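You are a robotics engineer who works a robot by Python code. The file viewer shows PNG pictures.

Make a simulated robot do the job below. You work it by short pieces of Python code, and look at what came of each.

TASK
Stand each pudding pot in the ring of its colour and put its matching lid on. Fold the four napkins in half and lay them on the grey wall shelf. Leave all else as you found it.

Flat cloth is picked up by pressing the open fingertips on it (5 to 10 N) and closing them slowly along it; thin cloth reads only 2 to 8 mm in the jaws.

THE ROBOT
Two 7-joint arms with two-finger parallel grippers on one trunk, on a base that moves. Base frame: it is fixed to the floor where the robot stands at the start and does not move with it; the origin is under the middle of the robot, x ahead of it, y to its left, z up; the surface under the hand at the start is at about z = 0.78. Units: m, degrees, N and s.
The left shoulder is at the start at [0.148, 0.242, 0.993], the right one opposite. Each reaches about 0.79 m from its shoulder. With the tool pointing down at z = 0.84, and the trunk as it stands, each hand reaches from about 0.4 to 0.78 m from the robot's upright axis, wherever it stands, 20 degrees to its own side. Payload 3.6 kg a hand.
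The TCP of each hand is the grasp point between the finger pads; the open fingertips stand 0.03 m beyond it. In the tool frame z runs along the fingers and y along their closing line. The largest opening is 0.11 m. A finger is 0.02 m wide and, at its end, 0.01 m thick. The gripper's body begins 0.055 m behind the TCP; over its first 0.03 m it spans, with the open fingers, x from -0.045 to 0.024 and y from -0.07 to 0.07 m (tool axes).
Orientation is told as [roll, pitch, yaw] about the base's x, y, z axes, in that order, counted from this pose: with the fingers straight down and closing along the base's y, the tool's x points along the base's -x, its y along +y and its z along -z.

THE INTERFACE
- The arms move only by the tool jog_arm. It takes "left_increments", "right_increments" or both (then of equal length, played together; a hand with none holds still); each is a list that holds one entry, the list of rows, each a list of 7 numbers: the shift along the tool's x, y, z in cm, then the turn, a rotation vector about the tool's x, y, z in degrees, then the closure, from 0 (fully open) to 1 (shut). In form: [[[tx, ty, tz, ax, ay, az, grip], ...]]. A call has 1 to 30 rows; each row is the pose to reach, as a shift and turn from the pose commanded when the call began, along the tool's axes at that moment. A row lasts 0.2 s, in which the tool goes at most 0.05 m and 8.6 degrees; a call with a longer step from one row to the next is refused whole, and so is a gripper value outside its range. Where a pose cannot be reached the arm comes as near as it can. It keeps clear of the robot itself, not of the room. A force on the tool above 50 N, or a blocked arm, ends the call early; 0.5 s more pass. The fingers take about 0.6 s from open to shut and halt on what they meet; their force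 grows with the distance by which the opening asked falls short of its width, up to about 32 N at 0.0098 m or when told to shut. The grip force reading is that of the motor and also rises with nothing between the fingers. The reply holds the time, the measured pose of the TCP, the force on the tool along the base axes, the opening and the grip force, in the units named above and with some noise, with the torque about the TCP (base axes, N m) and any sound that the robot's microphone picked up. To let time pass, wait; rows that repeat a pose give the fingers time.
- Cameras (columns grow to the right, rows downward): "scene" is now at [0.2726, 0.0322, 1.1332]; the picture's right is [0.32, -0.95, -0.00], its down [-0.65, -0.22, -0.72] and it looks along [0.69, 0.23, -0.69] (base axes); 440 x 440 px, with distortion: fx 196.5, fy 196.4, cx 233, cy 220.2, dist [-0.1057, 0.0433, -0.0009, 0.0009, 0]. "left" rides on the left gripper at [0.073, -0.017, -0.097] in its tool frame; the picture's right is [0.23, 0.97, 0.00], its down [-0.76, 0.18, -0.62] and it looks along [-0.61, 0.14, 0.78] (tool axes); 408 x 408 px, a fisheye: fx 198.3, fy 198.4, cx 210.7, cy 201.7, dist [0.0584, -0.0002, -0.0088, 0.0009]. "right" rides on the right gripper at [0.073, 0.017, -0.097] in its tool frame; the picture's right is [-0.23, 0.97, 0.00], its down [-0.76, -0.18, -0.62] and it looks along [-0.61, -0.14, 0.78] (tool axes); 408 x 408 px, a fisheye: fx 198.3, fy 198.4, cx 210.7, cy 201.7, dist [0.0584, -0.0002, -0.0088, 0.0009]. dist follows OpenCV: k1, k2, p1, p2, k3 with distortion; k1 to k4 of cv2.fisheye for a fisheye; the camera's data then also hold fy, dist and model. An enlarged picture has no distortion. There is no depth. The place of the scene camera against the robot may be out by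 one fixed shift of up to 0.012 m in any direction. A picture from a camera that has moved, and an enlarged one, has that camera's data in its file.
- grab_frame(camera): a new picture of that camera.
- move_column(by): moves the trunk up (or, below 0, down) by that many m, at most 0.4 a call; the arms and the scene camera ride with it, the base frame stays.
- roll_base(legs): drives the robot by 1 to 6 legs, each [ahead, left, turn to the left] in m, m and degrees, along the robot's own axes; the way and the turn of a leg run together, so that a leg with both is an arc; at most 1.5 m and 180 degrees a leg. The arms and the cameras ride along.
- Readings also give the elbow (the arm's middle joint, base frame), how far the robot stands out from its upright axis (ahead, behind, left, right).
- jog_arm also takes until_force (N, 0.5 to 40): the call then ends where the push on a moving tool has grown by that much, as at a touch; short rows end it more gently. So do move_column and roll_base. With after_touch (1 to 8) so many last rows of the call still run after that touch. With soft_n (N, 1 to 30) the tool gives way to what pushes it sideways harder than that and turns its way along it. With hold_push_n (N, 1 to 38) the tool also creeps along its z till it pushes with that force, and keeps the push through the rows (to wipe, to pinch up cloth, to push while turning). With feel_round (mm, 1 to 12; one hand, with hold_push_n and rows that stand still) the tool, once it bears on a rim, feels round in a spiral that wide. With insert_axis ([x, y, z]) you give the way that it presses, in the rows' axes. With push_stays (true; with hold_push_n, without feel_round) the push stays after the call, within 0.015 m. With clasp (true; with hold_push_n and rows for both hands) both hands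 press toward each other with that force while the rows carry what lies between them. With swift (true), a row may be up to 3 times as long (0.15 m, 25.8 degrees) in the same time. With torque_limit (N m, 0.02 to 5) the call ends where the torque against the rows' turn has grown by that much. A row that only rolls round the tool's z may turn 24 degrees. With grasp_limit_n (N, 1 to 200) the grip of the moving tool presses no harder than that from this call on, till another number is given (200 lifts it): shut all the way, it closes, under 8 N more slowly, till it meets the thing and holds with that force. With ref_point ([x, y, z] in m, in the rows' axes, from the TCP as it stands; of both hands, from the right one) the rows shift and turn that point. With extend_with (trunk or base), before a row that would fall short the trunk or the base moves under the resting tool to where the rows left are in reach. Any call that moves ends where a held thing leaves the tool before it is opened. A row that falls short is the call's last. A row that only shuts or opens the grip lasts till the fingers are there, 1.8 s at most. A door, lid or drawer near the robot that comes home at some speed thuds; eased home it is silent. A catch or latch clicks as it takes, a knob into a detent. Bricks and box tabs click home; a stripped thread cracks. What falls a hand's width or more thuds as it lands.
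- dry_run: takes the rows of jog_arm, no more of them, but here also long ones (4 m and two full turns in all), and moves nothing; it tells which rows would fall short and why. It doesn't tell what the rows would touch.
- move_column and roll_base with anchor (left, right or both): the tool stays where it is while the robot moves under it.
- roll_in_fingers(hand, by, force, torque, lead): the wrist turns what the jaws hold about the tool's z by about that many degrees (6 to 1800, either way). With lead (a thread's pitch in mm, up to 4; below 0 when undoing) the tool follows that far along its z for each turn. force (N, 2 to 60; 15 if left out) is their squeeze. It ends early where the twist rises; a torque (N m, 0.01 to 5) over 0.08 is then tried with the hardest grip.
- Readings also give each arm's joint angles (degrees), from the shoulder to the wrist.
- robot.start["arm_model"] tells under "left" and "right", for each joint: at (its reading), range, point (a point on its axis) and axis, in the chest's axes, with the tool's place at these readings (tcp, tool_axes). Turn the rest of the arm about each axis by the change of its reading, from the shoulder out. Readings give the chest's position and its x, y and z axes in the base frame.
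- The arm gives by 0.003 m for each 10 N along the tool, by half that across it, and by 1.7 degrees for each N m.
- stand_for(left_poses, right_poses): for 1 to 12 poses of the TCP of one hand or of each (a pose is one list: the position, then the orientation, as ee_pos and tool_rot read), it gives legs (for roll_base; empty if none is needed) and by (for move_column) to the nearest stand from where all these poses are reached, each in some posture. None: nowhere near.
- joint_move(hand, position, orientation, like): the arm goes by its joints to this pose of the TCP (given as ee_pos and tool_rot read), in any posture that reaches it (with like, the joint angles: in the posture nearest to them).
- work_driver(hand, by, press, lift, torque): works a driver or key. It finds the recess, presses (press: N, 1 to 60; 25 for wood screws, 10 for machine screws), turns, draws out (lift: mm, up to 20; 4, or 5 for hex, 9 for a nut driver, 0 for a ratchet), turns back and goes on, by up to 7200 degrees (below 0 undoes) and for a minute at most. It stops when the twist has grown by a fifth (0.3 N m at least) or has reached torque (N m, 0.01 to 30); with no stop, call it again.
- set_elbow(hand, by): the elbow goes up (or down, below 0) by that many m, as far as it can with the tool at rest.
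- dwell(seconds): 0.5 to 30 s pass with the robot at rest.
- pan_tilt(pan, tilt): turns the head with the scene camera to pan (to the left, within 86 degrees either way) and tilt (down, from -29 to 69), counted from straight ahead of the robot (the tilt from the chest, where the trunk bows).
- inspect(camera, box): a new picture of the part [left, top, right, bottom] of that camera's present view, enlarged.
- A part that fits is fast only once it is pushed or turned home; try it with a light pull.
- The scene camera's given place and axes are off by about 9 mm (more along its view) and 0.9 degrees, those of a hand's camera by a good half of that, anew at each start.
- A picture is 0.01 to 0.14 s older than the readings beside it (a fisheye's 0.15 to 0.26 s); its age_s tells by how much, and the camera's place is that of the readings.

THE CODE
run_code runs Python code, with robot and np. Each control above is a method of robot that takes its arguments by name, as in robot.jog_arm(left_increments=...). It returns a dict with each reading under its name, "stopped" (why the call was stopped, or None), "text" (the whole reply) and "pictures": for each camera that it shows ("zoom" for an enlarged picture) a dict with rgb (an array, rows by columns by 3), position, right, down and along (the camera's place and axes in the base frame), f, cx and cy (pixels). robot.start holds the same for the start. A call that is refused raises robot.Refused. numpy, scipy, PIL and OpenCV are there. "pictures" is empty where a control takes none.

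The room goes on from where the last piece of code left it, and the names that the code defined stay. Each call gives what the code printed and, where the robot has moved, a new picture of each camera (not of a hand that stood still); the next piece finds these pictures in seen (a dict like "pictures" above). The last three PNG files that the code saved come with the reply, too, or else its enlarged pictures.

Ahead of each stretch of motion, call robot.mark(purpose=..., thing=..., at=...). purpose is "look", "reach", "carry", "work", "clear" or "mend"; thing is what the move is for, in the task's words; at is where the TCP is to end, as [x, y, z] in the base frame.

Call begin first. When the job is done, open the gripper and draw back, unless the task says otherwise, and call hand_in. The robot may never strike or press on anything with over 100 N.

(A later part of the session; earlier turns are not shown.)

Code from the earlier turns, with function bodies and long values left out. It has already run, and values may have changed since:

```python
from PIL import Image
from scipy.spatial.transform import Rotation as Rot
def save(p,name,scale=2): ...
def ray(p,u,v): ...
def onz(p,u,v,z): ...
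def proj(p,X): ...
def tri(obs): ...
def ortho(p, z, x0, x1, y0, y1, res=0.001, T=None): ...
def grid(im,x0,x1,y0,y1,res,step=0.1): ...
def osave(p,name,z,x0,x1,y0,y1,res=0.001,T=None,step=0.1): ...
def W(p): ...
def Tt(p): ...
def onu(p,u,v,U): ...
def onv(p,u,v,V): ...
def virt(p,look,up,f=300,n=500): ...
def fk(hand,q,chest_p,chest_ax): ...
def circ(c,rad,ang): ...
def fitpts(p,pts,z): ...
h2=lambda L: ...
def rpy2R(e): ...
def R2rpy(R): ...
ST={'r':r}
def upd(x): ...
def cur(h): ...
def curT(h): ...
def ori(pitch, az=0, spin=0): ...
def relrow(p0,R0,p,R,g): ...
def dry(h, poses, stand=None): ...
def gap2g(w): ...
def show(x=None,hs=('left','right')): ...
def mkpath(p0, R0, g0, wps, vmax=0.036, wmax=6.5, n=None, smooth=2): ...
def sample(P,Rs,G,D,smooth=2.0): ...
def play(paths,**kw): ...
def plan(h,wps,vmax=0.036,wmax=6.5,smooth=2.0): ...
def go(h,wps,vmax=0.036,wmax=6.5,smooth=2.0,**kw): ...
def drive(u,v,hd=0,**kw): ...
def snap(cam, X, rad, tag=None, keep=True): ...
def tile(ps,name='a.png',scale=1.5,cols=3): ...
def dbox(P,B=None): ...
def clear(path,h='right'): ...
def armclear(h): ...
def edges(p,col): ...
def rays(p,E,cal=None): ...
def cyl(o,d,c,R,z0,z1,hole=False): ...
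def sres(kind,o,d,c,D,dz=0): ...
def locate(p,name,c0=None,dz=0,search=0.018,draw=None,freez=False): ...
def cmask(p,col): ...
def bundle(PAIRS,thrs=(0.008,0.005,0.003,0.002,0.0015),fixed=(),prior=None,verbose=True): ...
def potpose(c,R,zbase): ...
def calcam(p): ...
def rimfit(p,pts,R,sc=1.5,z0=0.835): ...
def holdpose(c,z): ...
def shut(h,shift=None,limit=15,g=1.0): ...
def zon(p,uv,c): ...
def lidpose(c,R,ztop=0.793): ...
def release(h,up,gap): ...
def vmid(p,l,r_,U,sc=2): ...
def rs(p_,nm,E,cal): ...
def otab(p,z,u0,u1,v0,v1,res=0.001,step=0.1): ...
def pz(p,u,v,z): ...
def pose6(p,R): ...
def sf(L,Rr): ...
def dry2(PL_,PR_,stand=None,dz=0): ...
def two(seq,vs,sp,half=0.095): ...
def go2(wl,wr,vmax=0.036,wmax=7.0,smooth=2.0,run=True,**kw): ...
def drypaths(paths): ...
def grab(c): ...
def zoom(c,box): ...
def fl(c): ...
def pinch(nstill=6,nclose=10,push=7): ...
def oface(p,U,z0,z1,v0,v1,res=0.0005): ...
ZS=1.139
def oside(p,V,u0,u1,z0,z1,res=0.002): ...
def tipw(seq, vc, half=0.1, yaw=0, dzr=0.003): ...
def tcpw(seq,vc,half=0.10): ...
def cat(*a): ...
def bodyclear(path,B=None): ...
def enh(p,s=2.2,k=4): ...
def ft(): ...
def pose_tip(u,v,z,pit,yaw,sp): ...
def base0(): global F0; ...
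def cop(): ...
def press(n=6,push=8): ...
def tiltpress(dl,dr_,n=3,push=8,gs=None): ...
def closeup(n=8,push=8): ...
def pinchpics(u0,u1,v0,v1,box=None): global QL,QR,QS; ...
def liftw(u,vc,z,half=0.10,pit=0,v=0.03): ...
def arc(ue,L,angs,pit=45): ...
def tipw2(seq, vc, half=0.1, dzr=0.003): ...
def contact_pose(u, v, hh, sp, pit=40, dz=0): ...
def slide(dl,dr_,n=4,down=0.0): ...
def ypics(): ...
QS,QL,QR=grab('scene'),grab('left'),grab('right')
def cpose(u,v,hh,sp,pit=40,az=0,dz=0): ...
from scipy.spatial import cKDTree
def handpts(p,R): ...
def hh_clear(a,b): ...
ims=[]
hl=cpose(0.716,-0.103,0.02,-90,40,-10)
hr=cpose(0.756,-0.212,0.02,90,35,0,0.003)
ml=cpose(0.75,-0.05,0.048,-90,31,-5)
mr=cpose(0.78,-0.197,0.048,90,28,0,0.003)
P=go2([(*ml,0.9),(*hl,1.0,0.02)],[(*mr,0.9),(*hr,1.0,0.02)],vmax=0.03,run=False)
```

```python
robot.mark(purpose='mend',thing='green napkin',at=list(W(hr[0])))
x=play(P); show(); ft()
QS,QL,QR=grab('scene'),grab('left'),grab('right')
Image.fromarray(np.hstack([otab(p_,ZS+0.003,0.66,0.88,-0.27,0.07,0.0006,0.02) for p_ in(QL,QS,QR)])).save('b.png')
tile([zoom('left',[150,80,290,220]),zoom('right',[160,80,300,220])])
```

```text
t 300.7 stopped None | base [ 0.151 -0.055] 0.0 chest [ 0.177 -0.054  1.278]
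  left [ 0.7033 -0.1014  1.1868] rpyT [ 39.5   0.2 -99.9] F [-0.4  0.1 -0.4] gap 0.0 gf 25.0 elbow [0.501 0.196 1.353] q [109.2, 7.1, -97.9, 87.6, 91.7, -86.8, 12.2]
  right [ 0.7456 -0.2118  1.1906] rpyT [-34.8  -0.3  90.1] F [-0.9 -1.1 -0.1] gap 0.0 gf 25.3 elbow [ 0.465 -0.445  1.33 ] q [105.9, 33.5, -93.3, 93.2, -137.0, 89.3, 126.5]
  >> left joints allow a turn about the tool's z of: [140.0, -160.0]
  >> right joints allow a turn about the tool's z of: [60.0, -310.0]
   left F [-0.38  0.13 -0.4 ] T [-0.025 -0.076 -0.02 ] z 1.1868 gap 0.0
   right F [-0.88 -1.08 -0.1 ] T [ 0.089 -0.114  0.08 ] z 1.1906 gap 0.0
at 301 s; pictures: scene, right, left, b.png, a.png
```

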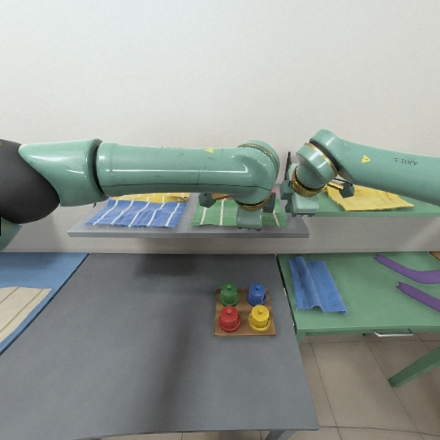

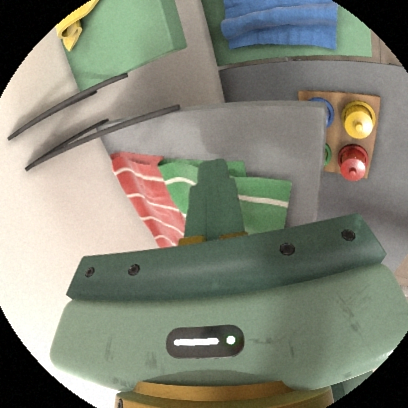

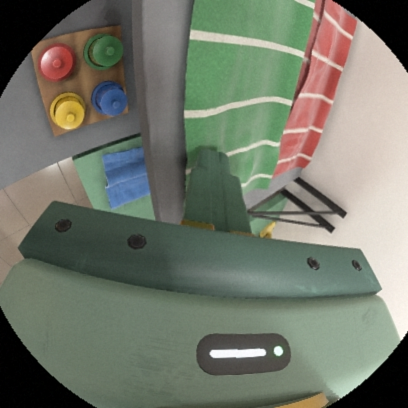

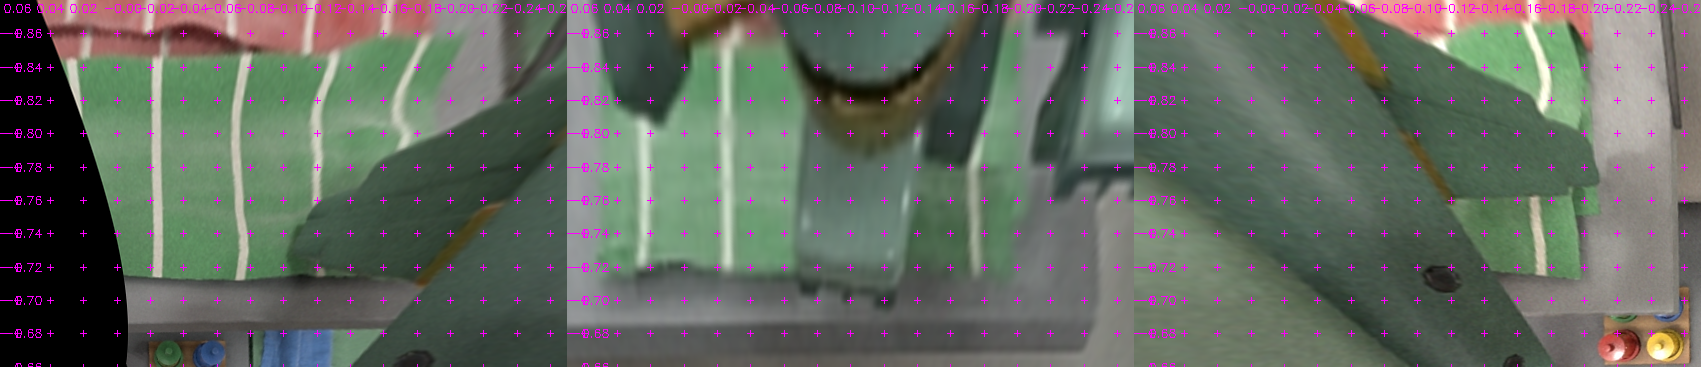

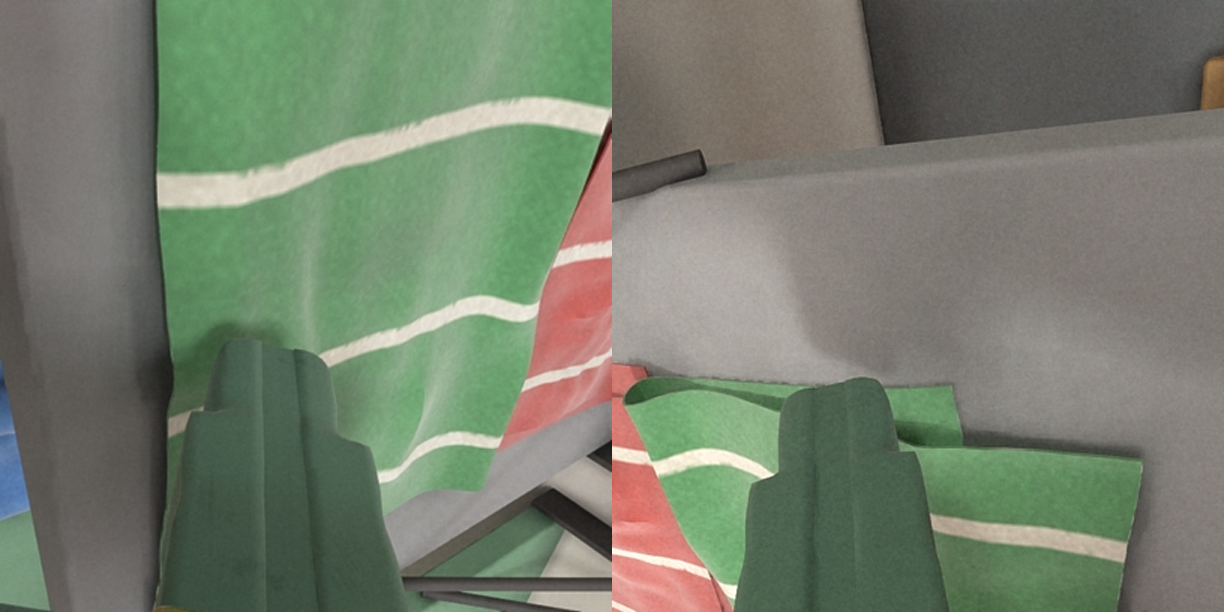

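```python
ZL=zoom('left',[150,80,290,220]); ZR=zoom('right',[160,80,300,220])
print(ZL['rgb'].shape)
k=ZL['rgb'].shape[0]/612
def onface(Z,h,px,py,xo=0.01):
    a=pz(Z,px*k,py*k,1.14); b=pz(Z,px*k,py*k,1.18); p,R=curT(h)
    n=R[:,0]; t=(xo-(a-p)@n)/((b-a)@n); q=a+t*(b-a); return np.round(q,4),np.round(R.T@(q-p),4)
for pt in[(216,360),(222,346),(232,339),(255,339),(300,349),(322,358)]: print('L',pt,onface(ZL,'left',*pt))
for pt in[(278,400),(272,386),(262,378),(240,378),(185,388),(172,398)]: print('R',pt,onface(ZR,'right',*pt))
print('top edge L',[pz(ZL,x*k,y*k,ZS+0.005) for x,y in[(157,190),(163,300),(172,370),(168,425)]])
print('R corner',pz(ZR,341*k,387*k,ZS+0.002),'top side',pz(ZR,350*k,445*k,ZS+0.006),'top corner',pz(ZR,529*k,460*k,ZS+0.004))
```

```text
(408, 408, 3)
L (216, 360) (array([ 0.709 , -0.0921,  1.1651]), array([ 0.01  , -0.0107,  0.0194]))
L (222, 346) (array([ 0.7132, -0.0929,  1.1611]), array([ 0.01  , -0.01  ,  0.0251]))
L (232, 339) (array([ 0.7166, -0.0935,  1.1594]), array([ 0.01  , -0.0083,  0.0287]))
L (255, 339) (array([ 0.721 , -0.0942,  1.1604]), array([ 0.01  , -0.0043,  0.0308]))
L (300, 349) (array([ 0.7271, -0.0953,  1.1657]), array([0.01  , 0.0039, 0.0307]))
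L (322, 358) (array([ 0.7291, -0.0957,  1.1694]), array([0.01  , 0.0078, 0.029 ]))
R (278, 400) (array([ 0.7481, -0.2216,  1.1688]), array([0.01  , 0.0103, 0.0193]))
R (272, 386) (array([ 0.7519, -0.2216,  1.1645]), array([0.01  , 0.0097, 0.025 ]))
R (262, 378) (array([ 0.7555, -0.2216,  1.1622]), array([0.01  , 0.0081, 0.0289]))
R (240, 378) (array([ 0.7598, -0.2216,  1.1631]), array([0.01  , 0.004 , 0.0306]))
R (185, 388) (array([ 0.7688, -0.2216,  1.1688]), array([ 0.01  , -0.0067,  0.0312]))
R (172, 398) (array([ 0.7691, -0.2216,  1.1727]), array([ 0.01  , -0.0091,  0.0281]))
top edge L [array([ 0.7115, -0.0731,  1.144 ]), array([ 0.7126, -0.0924,  1.144 ]), array([ 0.7147, -0.1076,  1.144 ]), array([ 0.7138, -0.1205,  1.144 ])]
R corner [ 0.7515 -0.2082  1.141 ] top side [ 0.7487 -0.1967  1.145 ] top corner [ 0.7125 -0.1985  1.143 ]
at 301 s; pictures: 605_zoom.png, 606_zoom.png
```

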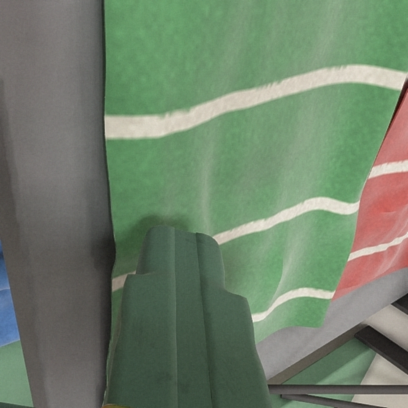

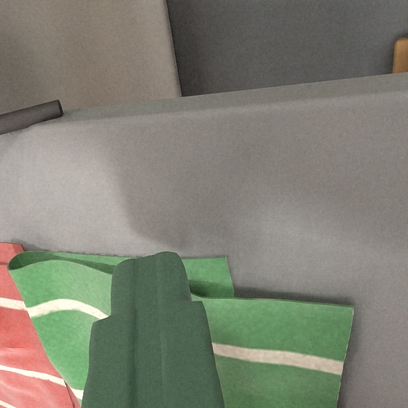

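```python
base0()
cl=cpose(0.718,-0.103,-0.001,-90,40,-10); cr=cpose(0.7575,-0.2095,-0.001,90,35,0,0.003)
al=cpose(0.718,-0.103,0.006,-90,40,-10); ar=cpose(0.7575,-0.2095,0.006,90,35,0,0.003)
args={}
for h,a,c_ in(('left',al,cl),('right',ar,cr)):
    b=curT(h)
    pts=[(b[0]+a[0])/2+[0.001,0,0]*np.array([1,1,1]),a[0]]+[a[0]+(c_[0]-a[0])*k/4 for k in(1,2,3,4)]
    args[h+'_increments']=[[relrow(*b,p,a[1],1.0) for p in pts]]
robot.mark(purpose='mend',thing='green napkin',at=list(W(cr[0])))
x=upd(robot.jog_arm(**args,until_force=3)); show(); ft()
for h,c_ in(('left',cl),('right',cr)): print(h,np.round(curT(h)[0]-c_[0],4),np.round(Tt(ST['r'][h+'_contact_force'])-F0[h][0],1))
tile([zoom('left',[150,80,290,220]),zoom('right',[160,80,300,220])])
```

```text
t 302.6 stopped stopped in row 6 (right hand): the force on the tool changed by as much as was asked; the commanded pose now lies on the row's line, as far along as the tool got | base [ 0.151 -0.055] 0.0 chest [ 0.177 -0.054  1.277]
  left [ 0.7051 -0.1007  1.1691] rpyT [  40.2   -0.2 -100. ] F [-0.5 -0.  -0.4] gap 0.0 gf 24.9 elbow [0.504 0.197 1.344] q [107.9, 7.4, -99.6, 88.5, 88.3, -84.5, 13.4]
  right [ 0.7466 -0.2098  1.1748] rpyT [-35.3   0.2  90.1] F [-0.9 -1.2  0.7] gap 0.0 gf 24.8 elbow [ 0.468 -0.444  1.321] q [104.3, 33.2, -93.8, 93.8, -139.0, 88.3, 128.1]
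  >> left joints allow a turn about the tool's z of: [140.0, -160.0]
  >> right joints allow a turn about the tool's z of: [60.0, -320.0]
  >> stopped in row 6 (right hand): the force on the tool changed by as much as was asked; the commanded pose now lies on the row's line, as far along as the tool got
   left F [-0.54 -0.03 -0.4 ] T [-0.003 -0.104 -0.01 ] z 1.1691 gap 0.0
   right F [-0.92 -1.17  0.7 ] T [ 0.117 -0.155  0.08 ] z 1.1748 gap 0.0
left [0.    0.    0.003] [-0.2 -0.2  0. ]
right [-0.0003 -0.0003  0.0046] [-0.  -0.1  0.8]
at 303 s; pictures: scene, right, left, a.png
```

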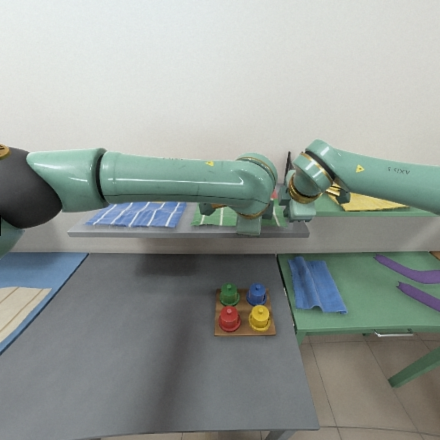

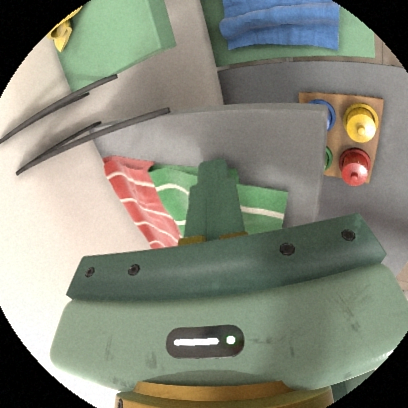

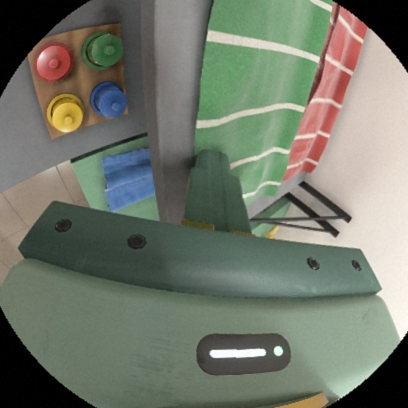

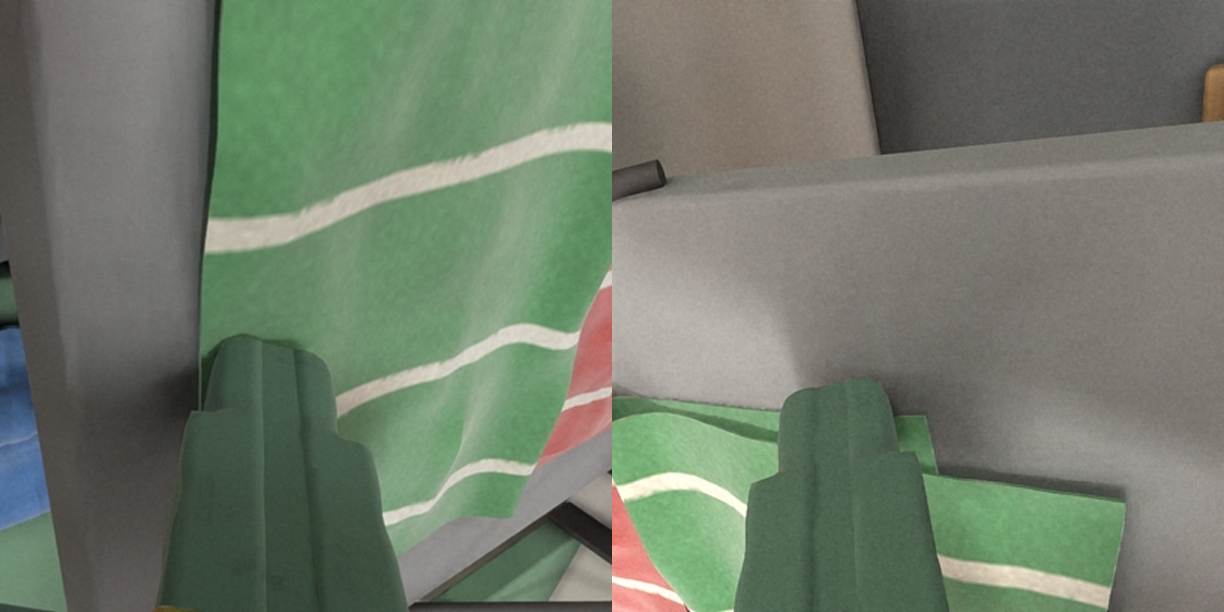

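```python
b=curT('left')
rows=[relrow(*b,b[0]-[0,0,0.001*k],b[1],1.0) for k in range(1,6)]
x=upd(robot.jog_arm(left_increments=[rows],until_force=2.5)); show()
for h,c_ in(('left',cl),('right',cr)): print(h,np.round(curT(h)[0]-c_[0],4),np.round(Tt(ST['r'][h+'_contact_force'])-F0[h][0],1))
```

```text
t 303.7 stopped stopped in row 3 (left hand): the force on the tool changed by as much as was asked; the commanded pose now lies on the row's line, as far along as the tool got | base [ 0.151 -0.055] 0.0 chest [ 0.177 -0.054  1.277]
  left [ 0.7052 -0.1006  1.1686] rpyT [  40.3   -0.1 -100. ] F [-0.3  0.2  1.4] gap 0.0 gf 25.2 elbow [0.504 0.197 1.344] q [107.8, 7.4, -99.6, 88.5, 88.2, -84.4, 13.4]
  right [ 0.7465 -0.2099  1.1748] rpyT [-35.2   0.2  90.1] F [-1.  -1.2  0.7] gap 0.0 gf 25.4 elbow [ 0.468 -0.444  1.321] q [104.3, 33.3, -93.8, 93.8, -139.0, 88.3, 128.1]
  >> left joints allow a turn about the tool's z of: [140.0, -160.0]
  >> stopped in row 3 (left hand): the force on the tool changed by as much as was asked; the commanded pose now lies on the row's line, as far along as the tool got
left [0.0001 0.0001 0.0025] [0.  0.1 1.8]
right [-0.0003 -0.0004  0.0046] [-0.2 -0.2  0.8]
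at 304 s; pictures: scene
```

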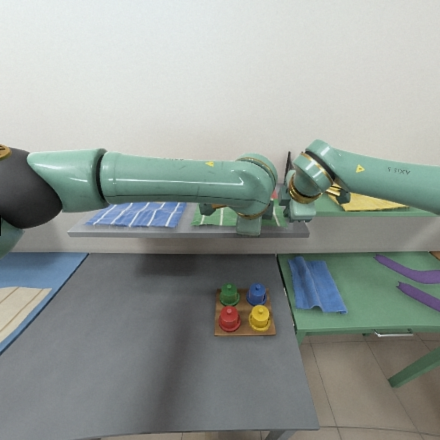

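```python
robot.mark(purpose='mend',thing='green napkin',at=list(W(curT('right')[0]+[-0.024,0.002,0])))
x=slide([0,0,0],[-0.024,0.002,0],n=5,down=0.001); show()
for h,c_ in(('left',cl),('right',cr)): print(h,np.round(curT(h)[0]-c_[0],4),np.round(Tt(ST['r'][h+'_contact_force'])-F0[h][0],1))
QS,QL,QR=grab('scene'),grab('left'),grab('right')
Image.fromarray(np.hstack([otab(p_,ZS+0.003,0.66,0.88,-0.27,0.07,0.0006,0.05) for p_ in(QL,QS,QR)])).save('b.png')
tile([zoom('left',[150,40,330,220]),zoom('right',[130,90,290,250])])
```

```text
t 305.4 stopped None | base [ 0.151 -0.055] 0.0 chest [ 0.177 -0.054  1.277]
  left [ 0.7051 -0.1006  1.1686] rpyT [  40.3   -0.2 -100. ] F [-0.5  0.1  1.8] gap 0.0 gf 25.7 elbow [0.504 0.197 1.344] q [107.8, 7.4, -99.6, 88.5, 88.2, -84.4, 13.4]
  right [ 0.7225 -0.2073  1.1749] rpyT [-35.5   0.2  90.1] F [-0.2 -0.8  3.5] gap 0.0 gf 25.5 elbow [ 0.461 -0.454  1.323] q [104.9, 35.4, -94.1, 100.3, -140.8, 90.6, 131.4]
  >> left joints allow a turn about the tool's z of: [150.0, -160.0]
  >> right joints allow a turn about the tool's z of: [60.0, -320.0]
left [0.     0.0001 0.0025] [-0.1 -0.1  2.2]
right [-0.0243  0.0022  0.0047] [0.7 0.3 3.6]
at 305 s; pictures: scene, right, b.png, a.png
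```

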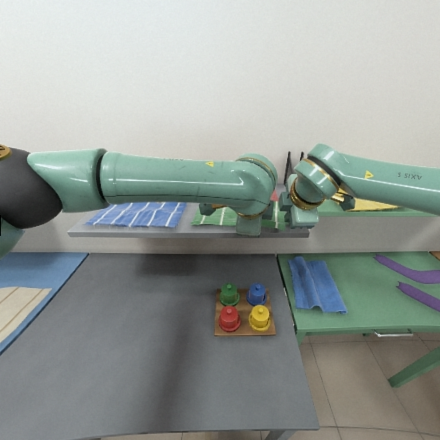

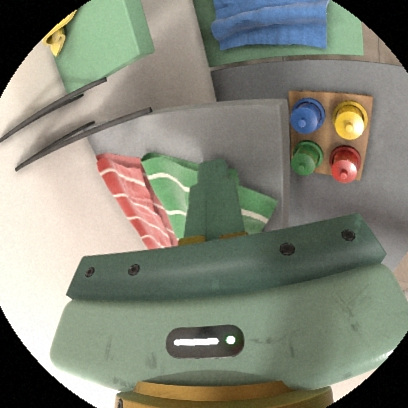

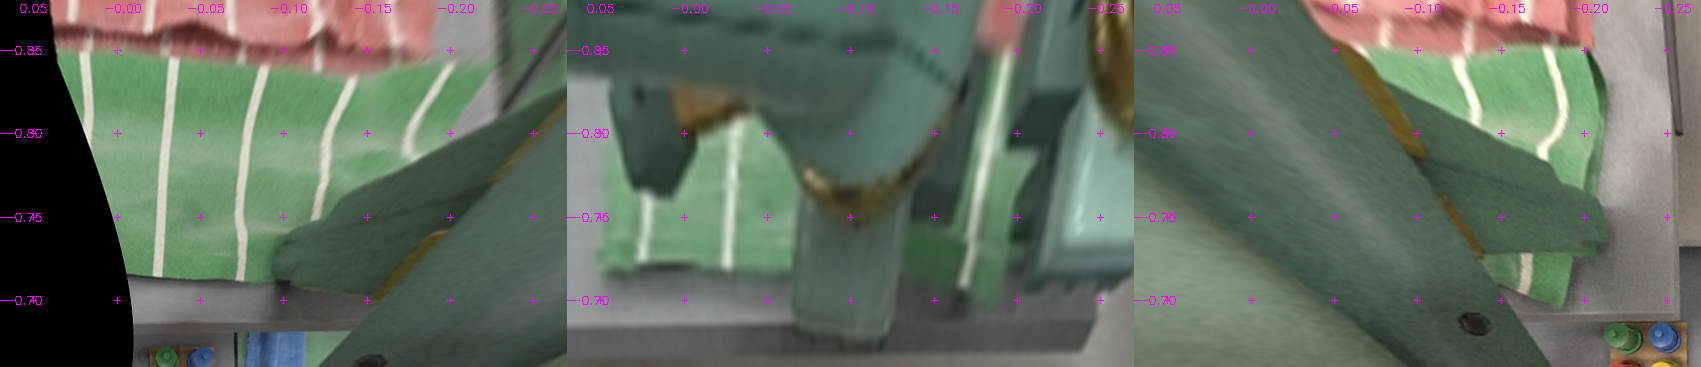

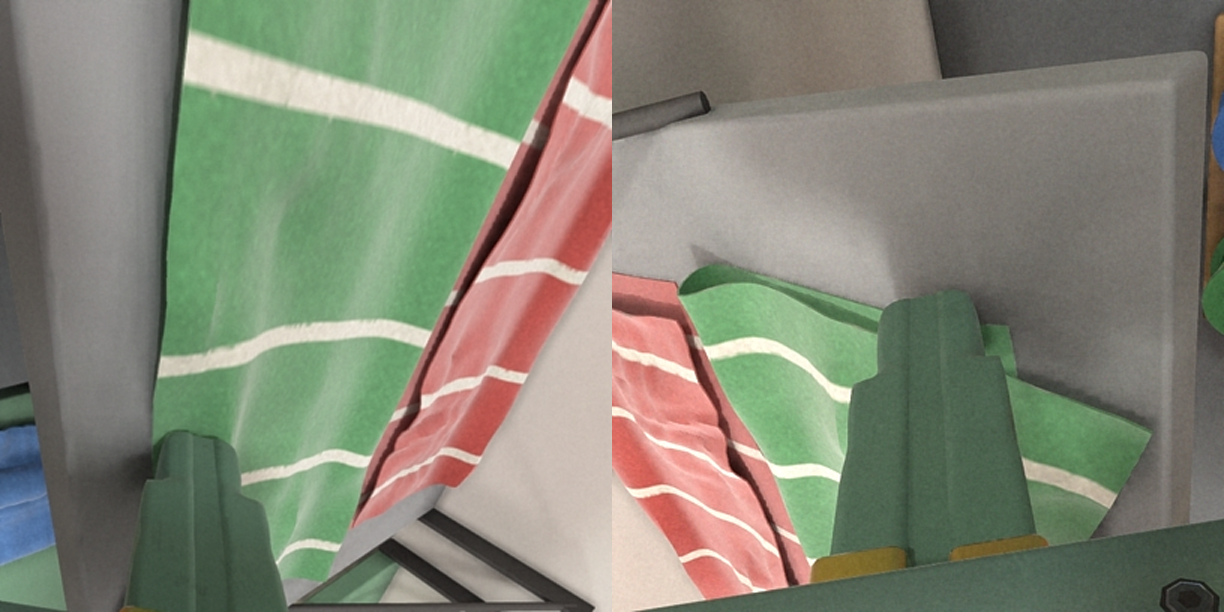

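```python
def handpts2(p,R,h):
    s=1 if h=='right' else -1
    g=[[x,y,z] for x in np.linspace(-0.026,0.026,7) for y in np.linspace(-0.07,0.07,15) for z in np.linspace(-0.055,-0.11,8)]
    g+=[[x,y,z] for x in(-0.045,-0.035) for y in np.linspace(-0.03,0.03,7) for z in np.linspace(-0.055,-0.11,8)]
    g+=[[0.05*np.cos(t),0.05*np.sin(t),z] for t in np.linspace(0,6.28,24) for z in np.linspace(-0.11,-0.26,16)]
    g+=[[x,y,z] for x in(-0.01,0.01) for y in(-0.01,0.01) for z in np.linspace(0.03,0.01,5)]
    g+=[[x,y,z] for x in(-0.013,0.013) for y in(-0.02,0.02) for z in np.linspace(0.01,-0.055,9)]
    return p+np.array(g)@R.T
def clr2(a,b): return cKDTree(handpts2(*a,'left')).query(handpts2(*b,'right'))[0].min()
TIP=np.array([[x,y,0.029] for x in(-0.0085,0.0085) for y in(-0.0083,0.0083)])
def cornerpose(u,v,hh,R):
    q=TIP@R.T;i=q[:,2].argmin();return np.array([u,v,ZS+hh])-q[i],R
pr_,Rr_=curT('right')
print('right',pr_)
print('top corner',pz(QR,277,202,ZS+0.004),'bottom corner',pz(QR,238.5,169,ZS+0.002))
for pit,az,sp in[(40,-10,-90),(45,-45,-45),(48,-55,-35),(50,-45,-45),(52,-50,-45),(55,-45,-45),(50,-60,-35),(45,-60,-35),(50,-50,-55)]:
    R=ori(pit,az,sp);a=cornerpose(0.707,-0.163,0.002,R)
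    cam=a[0]+R@[0.084,-0.02,-0.111];hp=handpts2(*a,'left');body=hp[:840];over=body[body[:,0]>0.675]
    print(pit,az,sp,'clear',[round(clr2((a[0]+[du,0,0],R),(pr_-[du,0,0],Rr_)),3) for du in(0,0.01)],'cam',np.round(cam-[0,0,ZS],3),'body h over shelf',round(over[:,2].min()-ZS,3),'turn',round(np.degrees(Rot.from_matrix(curT('left')[1].T@R).magnitude())),'tip h',np.round(np.sort((TIP@R.T)[:,2])-(TIP@R.T)[:,2].min(),4))
```

```text
right [ 0.72251726 -0.20725772  1.1749    ]
top corner [ 0.6955 -0.1861  1.143 ] bottom corner [ 0.7253 -0.2071  1.141 ]
40 -10 -90 clear [np.float64(0.001), np.float64(0.001)] cam [ 0.623 -0.071  0.102] body h over shelf 0.085 turn 0 tip h [0.     0.     0.0107 0.0107]
45 -45 -45 clear [np.float64(0.005), np.float64(0.003)] cam [ 0.638 -0.03   0.057] body h over shelf 0.062 turn 30 tip h [0.     0.0083 0.0085 0.0168]
48 -55 -35 clear [np.float64(0.008), np.float64(0.006)] cam [ 0.649 -0.021  0.045] body h over shelf 0.051 turn 38 tip h [0.     0.0071 0.0103 0.0174]
50 -45 -45 clear [np.float64(0.003), np.float64(0.004)] cam [ 0.635 -0.027  0.045] body h over shelf 0.056 turn 33 tip h [0.     0.009  0.0092 0.0182]
52 -50 -45 clear [np.float64(0.008), np.float64(0.008)] cam [ 0.646 -0.02   0.04 ] body h over shelf 0.049 turn 35 tip h [0.     0.0092 0.0095 0.0187]
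55 -45 -45 clear [np.float64(0.008), np.float64(0.004)] cam [ 0.633 -0.025  0.032] body h over shelf 0.051 turn 36 tip h [0.     0.0096 0.0098 0.0195]
50 -60 -35 clear [np.float64(0.014), np.float64(0.014)] cam [ 0.661 -0.015  0.039] body h over shelf 0.044 turn 40 tip h [0.     0.0073 0.0107 0.018 ]
45 -60 -35 clear [np.float64(0.009), np.float64(0.008)] cam [ 0.662 -0.018  0.053] body h over shelf 0.051 turn 37 tip h [0.     0.0067 0.0098 0.0166]
50 -50 -55 clear [np.float64(0.005), np.float64(0.005)] cam [ 0.658 -0.019  0.051] body h over shelf 0.054 turn 30 tip h [0.     0.0075 0.0104 0.0179]
at 305 s; pictures: none, as the robot has not moved
```

```python
Rn=ori(50,-60,-35)
p0,R0=curT('left')
Rm=(Rot.from_matrix(R0)*Rot.from_rotvec(0.55*Rot.from_matrix(R0.T@Rn).as_rotvec())).as_matrix()
w=[(p0+[0,0,0.012],R0,1.0,0.01),(*cornerpose(0.713,-0.122,0.02,Rm),1.0),(*cornerpose(0.709,-0.157,0.011,Rn),1.0,0.014)]
PL=plan('left',w,0.025,7.0,1.5)
print(len(PL),drypaths({'left':PL}))
print([round(clr2(a[:2],(pr_,Rr_)),3) for a in PL])
print([np.round(a[0]+a[1]@[0.084,-0.02,-0.111]-[0,0,ZS],3) for a in PL])
print([round(min((a[0]+TIP@a[1].T)[:,2])-ZS,4) for a in PL])
cl2=cornerpose(0.709,-0.157,0.0,Rn)
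print(drypaths({'left':PL+[(*cl2,1.0),(cl2[0]+[0.01,-0.003,0],Rn,1.0)]}))
```

```text
9 every row is in reach
[np.float64(0.02), np.float64(0.02), np.float64(0.022), np.float64(0.024), np.float64(0.027), np.float64(0.026), np.float64(0.023), np.float64(0.021), np.float64(0.019)]
[array([ 0.634, -0.003,  0.104]), array([ 0.635, -0.002,  0.11 ]), array([0.639, 0.001, 0.108]), array([0.644, 0.004, 0.102]), array([0.648, 0.006, 0.094]), array([0.653, 0.004, 0.083]), array([ 0.657, -0.001,  0.068]), array([ 0.661, -0.007,  0.054]), array([ 0.663, -0.009,  0.048])]
[np.float64(0.0054), np.float64(0.0121), np.float64(0.0153), np.float64(0.0169), np.float64(0.0187), np.float64(0.0179), np.float64(0.0147), np.float64(0.012), np.float64(0.011)]
every row is in reach
at 305 s; pictures: scene
```

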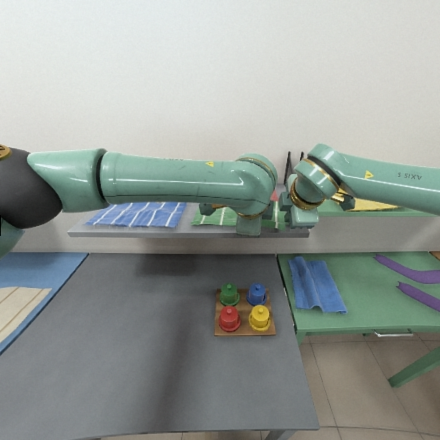

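```python
robot.mark(purpose='mend',thing='green napkin',at=list(W(cl2[0])))
x=play({'left':PL}); show(); ft()
QS,QL,QR=grab('scene'),grab('left'),grab('right')
Image.fromarray(np.hstack([otab(p_,ZS+0.003,0.66,0.88,-0.27,0.0,0.0005,0.05) for p_ in(QL,QS,QR)])).save('b.png')
ZL=zoom('left',[150,90,290,230]); ZR=zoom('right',[170,110,310,250]); tile([ZL,ZR])
```

```text
t 308.3 stopped None | base [ 0.151 -0.055] 0.0 chest [ 0.177 -0.054  1.277]
  left [ 0.7025 -0.1426  1.1753] rpyT [  34.3  -38.7 -107.7] F [-0.5 -0.3 -1.7] gap 0.0 gf 24.9 elbow [0.506 0.244 1.267] q [92.1, 15.8, -82.7, 86.2, 91.4, -55.5, -6.7]
  right [ 0.7225 -0.2074  1.1749] rpyT [-35.4   0.2  90.1] F [-0.3 -1.3  3.3] gap 0.0 gf 24.5 elbow [ 0.461 -0.454  1.323] q [104.9, 35.4, -94.0, 100.4, -140.8, 90.6, 131.4]
  >> left joints allow a turn about the tool's z of: [160.0, -180.0]
   left F [-0.54 -0.35 -1.7 ] T [-0.139 -0.165  0.06 ] z 1.1753 gap 0.0
   right F [-0.32 -1.27  3.3 ] T [ 0.152 -0.177  0.09 ] z 1.1749 gap 0.0
at 308 s; pictures: scene, left, b.png, a.png
```

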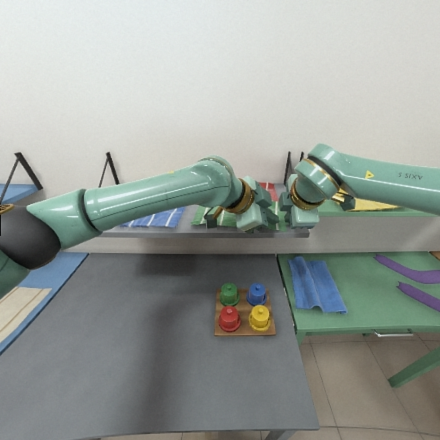

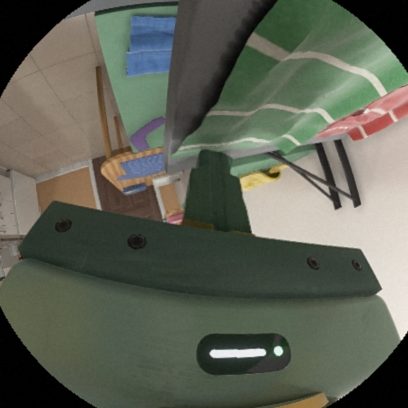

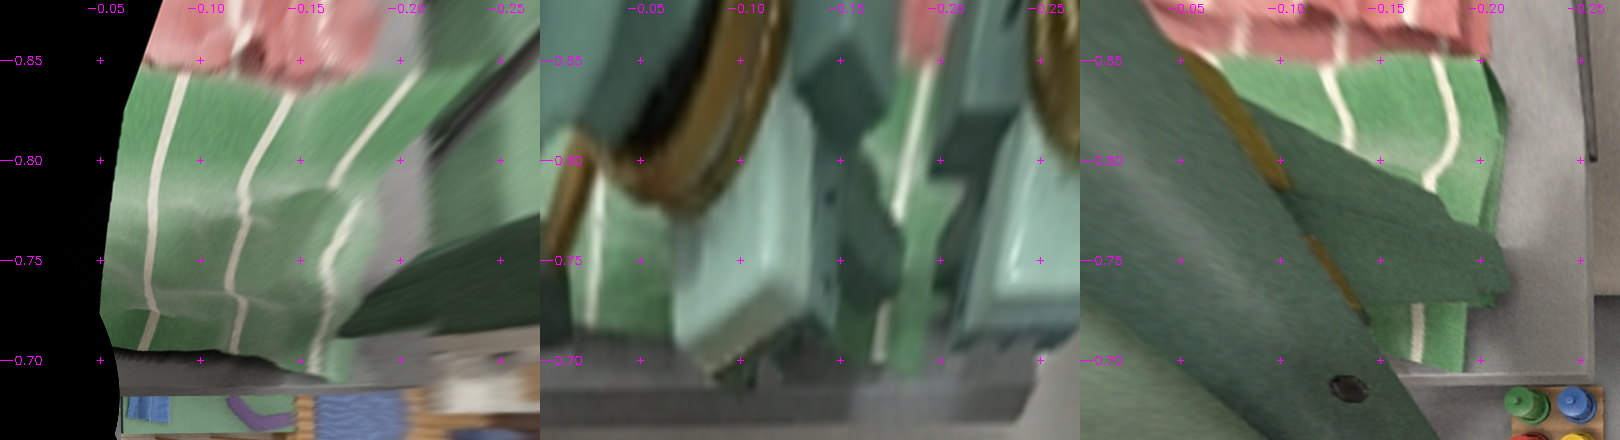

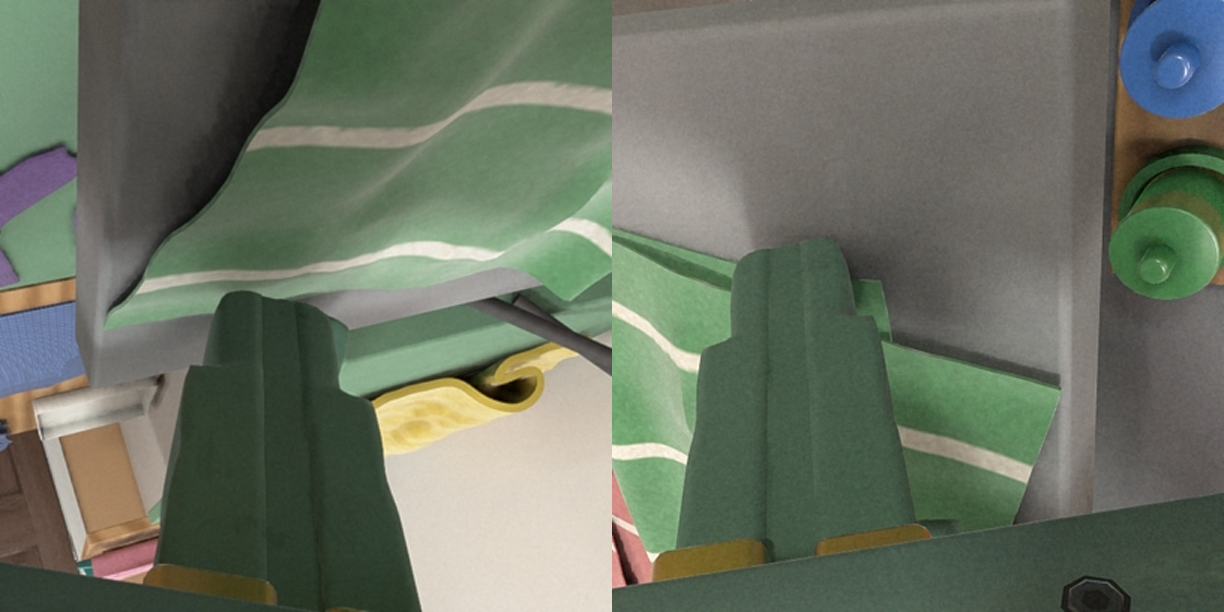

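```python
res=[]
Rc=curT('left')[1]
for pit in(30,35,40,45,50):
  for az in(-40,-50,-60,-70,-80,-90):
    for sp in(-90,-70,-55,-45,-35,-20,0):
        R=ori(pit,az,sp);a=cornerpose(0.782,-0.168,0.004,R)
        cam=a[0]+R@[0.084,-0.02,-0.111];hp=handpts2(*a,'left');body=hp[:840]
        if cam[2]-ZS<0.052 or body[:,2].min()-ZS<0.025: continue
        c_=clr2(a,(pr_,Rr_))
        th=np.sort((TIP@R.T)[:,2]);th=th-th[0]
        res.append((round(c_,3),pit,az,sp,round(cam[2]-ZS,3),round(body[:,2].min()-ZS,3),round(np.degrees(Rot.from_matrix(Rc.T@R).magnitude())),np.round(th[1:],4).tolist()))
res.sort(key=lambda r:-r[0])
for r in res[:25]: print(r)
```

```text
(np.float64(0.031), 40, -90, -20, np.float64(0.063), np.float64(0.044), 24, [0.0036, 0.0103, 0.0139])
(np.float64(0.029), 35, -90, -20, np.float64(0.076), np.float64(0.051), 26, [0.0033, 0.0092, 0.0124])
(np.float64(0.029), 40, -90, -35, np.float64(0.067), np.float64(0.036), 31, [0.0061, 0.009, 0.0151])
(np.float64(0.029), 45, -80, -35, np.float64(0.055), np.float64(0.028), 20, [0.0067, 0.0098, 0.0166])
(np.float64(0.029), 45, -90, -35, np.float64(0.055), np.float64(0.028), 30, [0.0067, 0.0098, 0.0166])
(np.float64(0.028), 40, -90, -45, np.float64(0.072), np.float64(0.032), 39, [0.0075, 0.0077, 0.0153])
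(np.float64(0.027), 40, -80, -20, np.float64(0.063), np.float64(0.044), 17, [0.0036, 0.0103, 0.0139])
(np.float64(0.027), 40, -90, -55, np.float64(0.077), np.float64(0.029), 47, [0.0063, 0.0087, 0.015])
(np.float64(0.026), 35, -90, -45, np.float64(0.083), np.float64(0.041), 40, [0.0067, 0.0069, 0.0136])
(np.float64(0.026), 35, -90, -35, np.float64(0.079), np.float64(0.044), 33, [0.0055, 0.008, 0.0134])
(np.float64(0.026), 40, -80, -45, np.float64(0.072), np.float64(0.032), 29, [0.0075, 0.0077, 0.0153])
(np.float64(0.025), 40, -90, -70, np.float64(0.088), np.float64(0.027), 60, [0.0037, 0.01, 0.0138])
(np.float64(0.024), 30, -90, -20, np.float64(0.088), np.float64(0.058), 28, [0.0028, 0.008, 0.0108])
(np.float64(0.023), 35, -80, -20, np.float64(0.076), np.float64(0.051), 20, [0.0033, 0.0092, 0.0124])
(np.float64(0.023), 40, -80, -70, np.float64(0.088), np.float64(0.027), 52, [0.0037, 0.01, 0.0138])
(np.float64(0.023), 40, -80, -55, np.float64(0.077), np.float64(0.029), 38, [0.0063, 0.0087, 0.015])
(np.float64(0.023), 40, -80, -35, np.float64(0.067), np.float64(0.036), 22, [0.0061, 0.009, 0.0151])
(np.float64(0.023), 40, -90, 0, np.float64(0.063), np.float64(0.057), 27, [0.0, 0.0109, 0.0109])
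(np.float64(0.021), 30, -90, -45, np.float64(0.094), np.float64(0.049), 43, [0.0059, 0.006, 0.0119])
(np.float64(0.021), 30, -90, -35, np.float64(0.091), np.float64(0.052), 36, [0.0048, 0.007, 0.0117])
(np.float64(0.021), 35, -80, -45, np.float64(0.083), np.float64(0.041), 32, [0.0067, 0.0069, 0.0136])
(np.float64(0.021), 35, -90, -70, np.float64(0.098), np.float64(0.036), 62, [0.0033, 0.0089, 0.0123])
(np.float64(0.02), 35, -90, -55, np.float64(0.088), np.float64(0.038), 49, [0.0056, 0.0078, 0.0134])
(np.float64(0.02), 45, -70, -35, np.float64(0.055), np.float64(0.028), 11, [0.0067, 0.0098, 0.0166])
(np.float64(0.019), 35, -80, -35, np.float64(0.079), np.float64(0.044), 25, [0.0055, 0.008, 0.0134])
at 308 s; pictures: none, as the robot has not moved
```

```python
Rn=ori(40,-90,0)
def linepose(u,v,hh,R):
    q=TIP@R.T;i=np.argsort(q[:,2])[:2];return np.array([u,v,ZS+hh])-q[i].mean(0),R
p0,R0=curT('left')
Rm=(Rot.from_matrix(R0)*Rot.from_rotvec(0.5*Rot.from_matrix(R0.T@Rn).as_rotvec())).as_matrix()
w=[(*cornerpose(0.735,-0.155,0.022,Rm),1.0),(*linepose(0.78,-0.168,0.017,Rn),1.0,0.018)]
PL=plan('left',w,0.02,7.0,1.5)
cl3=linepose(0.78,-0.168,0.002,Rn)
print(len(PL),drypaths({'left':PL+[(*cl3,1.0),(cl3[0]+[0.03,-0.003,0],Rn,1.0)]}))
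print([round(clr2(a[:2],(pr_,Rr_)),3) for a in PL])
print([np.round(a[0]+a[1]@[0.084,-0.02,-0.111]-[0,0,ZS],3) for a in PL])
print([round(min((a[0]+TIP@a[1].T)[:,2])-ZS,4) for a in PL])
```

```text
6 left hand would fall short: row 5, 6, 7, 8 (row 5: the arm is stretched; short by 0.006 m and 2.0 degrees; no clear posture reaches the last pose from here; it does with the base 0.1 m ahead and 0.0 to the left; with extend_with the robot looks for a place from which the rows are in reach)
[np.float64(0.021), np.float64(0.021), np.float64(0.02), np.float64(0.021), np.float64(0.024), np.float64(0.022)]
[array([ 0.67 , -0.008,  0.051]), array([ 0.69 , -0.007,  0.063]), array([ 0.712, -0.009,  0.072]), array([ 0.733, -0.014,  0.074]), array([ 0.752, -0.018,  0.075]), array([ 0.76 , -0.02 ,  0.076])]
[np.float64(0.011), np.float64(0.0171), np.float64(0.0205), np.float64(0.0192), np.float64(0.0176), np.float64(0.017)]
at 308 s; pictures: scene
```

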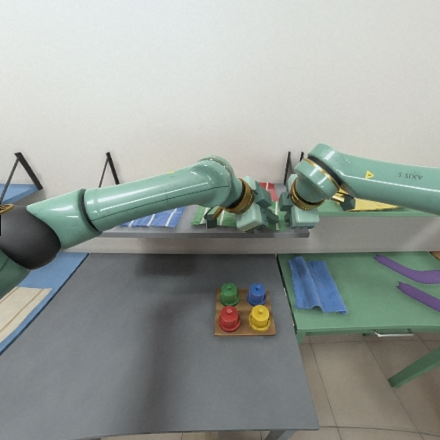

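```python
for pit,az,sp,u0_,v0_ in[(45,-70,-35,0.778,-0.168),(45,-70,-20,0.778,-0.165),(45,-65,-25,0.778,-0.163),(42,-70,-20,0.778,-0.163),(45,-70,0,0.778,-0.16),(42,-70,-10,0.778,-0.16),(45,-60,-30,0.778,-0.16)]:
    R=ori(pit,az,sp);a=cornerpose(u0_,v0_,0.004,R)
    cam=a[0]+R@[0.084,-0.02,-0.111];body=handpts2(*a,'left')[:840]
    th=np.sort((TIP@R.T)[:,2]);th=th-th[0]
    t=drypaths({'left':[(*cornerpose(0.74,-0.157,0.02,R),1.0),(*a,1.0),(a[0]+[0.012,-0.002,0],R,1.0),(a[0]+[0.024,-0.004,0],R,1.0)]})
    print(pit,az,sp,v0_,'clr',round(clr2(a,(pr_,Rr_)),3),round(clr2((a[0]+[0,0,0.015],R),(pr_,Rr_)),3),'cam',round(cam[2]-ZS,3),'body',round(body[:,2].min()-ZS,3),np.round(th[1:],4),t[:110])
```

```text
45 -70 -35 -0.168 clr 0.018 0.014 cam 0.055 body 0.028 [0.0067 0.0098 0.0166] every row is in reach
45 -70 -20 -0.165 clr 0.021 0.022 cam 0.05 body 0.037 [0.004  0.0113 0.0153] every row is in reach
45 -65 -25 -0.163 clr 0.016 0.017 cam 0.051 body 0.034 [0.005  0.0109 0.0159] every row is in reach
42 -70 -20 -0.163 clr 0.021 0.021 cam 0.058 body 0.041 [0.0038 0.0107 0.0145] every row is in reach
45 -70 0 -0.16 clr 0.015 0.014 cam 0.05 body 0.051 [0.    0.012 0.012] every row is in reach
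42 -70 -10 -0.16 clr 0.017 0.016 cam 0.057 body 0.048 [0.0019 0.0112 0.0131] every row is in reach
45 -60 -30 -0.16 clr 0.015 0.012 cam 0.053 body 0.031 [0.0059 0.0104 0.0163] every row is in reach
at 308 s; pictures: scene
```

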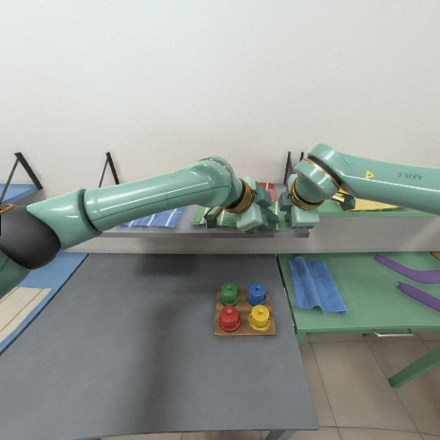

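```python
Rn=ori(42,-70,-16)
p0,R0=curT('left')
Rm=(Rot.from_matrix(R0)*Rot.from_rotvec(0.5*Rot.from_matrix(R0.T@Rn).as_rotvec())).as_matrix()
w=[(*cornerpose(0.732,-0.154,0.02,Rm),1.0),(*cornerpose(0.775,-0.164,0.016,Rn),1.0,0.018)]
PL=plan('left',w,0.02,7.0,1.5)
cl3=cornerpose(0.775,-0.164,0.0,Rn)
print(len(PL),[round(clr2(a[:2],(pr_,Rr_)),3) for a in PL], drypaths({'left':PL}))
robot.mark(purpose='mend',thing='green napkin',at=list(W(cl3[0])))
x=play({'left':PL}); show()
FL0=Tt(ST['r']['left_contact_force'])
b=curT('left')
rows=[relrow(*b,cl3[0]+[0,0,hh],Rn,1.0) for hh in(0.012,0.008,0.006,0.005,0.004,0.003,0.002,0.001,0.0)]
x=upd(robot.jog_arm(left_increments=[rows],until_force=2.0)); show()
print(np.round(curT('left')[0]-cl3[0],4),np.round(Tt(ST['r']['left_contact_force'])-FL0,1),np.round(Tt(ST['r']['right_contact_force'])-F0['right'][0],1))
QS,QL,QR=grab('scene'),grab('left'),grab('right')
Image.fromarray(np.hstack([otab(p_,ZS+0.003,0.66,0.88,-0.27,0.0,0.0005,0.05) for p_ in(QL,QS,QR)])).save('b.png')
ZL=zoom('left',[110,50,310,250]); ZR=zoom('right',[130,90,310,270]); tile([ZL,ZR])
```

```text
6 [np.float64(0.02), np.float64(0.02), np.float64(0.017), np.float64(0.013), np.float64(0.018), np.float64(0.017)] every row is in reach
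t 310.1 stopped None | base [ 0.151 -0.055] 0.0 chest [ 0.177 -0.054  1.277]
  left [ 0.7763 -0.151   1.1837] rpyT [ 14.1 -40.3 -91.2] F [-0.3 -0.2 -1.6] gap 0.0 gf 24.8 elbow [0.509 0.148 1.281] q [94.1, -1.8, -75.2, 43.2, 118.3, -72.8, -24.7]
  right [ 0.7224 -0.2075  1.1749] rpyT [-35.4   0.2  90.1] F [-0.6 -0.8  3.6] gap 0.0 gf 24.9 elbow [ 0.461 -0.454  1.323] q [104.9, 35.4, -94.1, 100.4, -140.8, 90.6, 131.4]
  >> left joints allow a turn about the tool's z of: [150.0, -210.0]
t 312.8 stopped stopped in row 9 (left hand): the force on the tool changed by as much as was asked; the commanded pose now lies on the row's line, as far along as the tool got | base [ 0.151 -0.055] 0.0 chest [ 0.177 -0.054  1.277]
  left [ 0.7766 -0.1516  1.1688] rpyT [ 14.  -39.8 -91.2] F [-0.9 -0.5  0.4] gap 0.0 gf 25.2 elbow [0.508 0.147 1.274] q [92.7, -2.0, -75.5, 43.2, 117.1, -71.8, -25.4]
  right [ 0.7225 -0.2075  1.175 ] rpyT [-35.3   0.2  90.1] F [-0.9 -1.1  1.4] gap 0.0 gf 25.1 elbow [ 0.461 -0.454  1.323] q [105.0, 35.3, -94.0, 100.2, -140.6, 90.6, 131.2]
  >> left joints allow a turn about the tool's z of: [150.0, -210.0]
  >> stopped in row 9 (left hand): the force on the tool changed by as much as was asked; the commanded pose now lies on the row's line, as far along as the tool got
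[ 0.0002 -0.0004  0.0013] [-0.6 -0.3  2. ] [0.  0.  1.5]
at 313 s; pictures: scene, left, b.png, a.png
```

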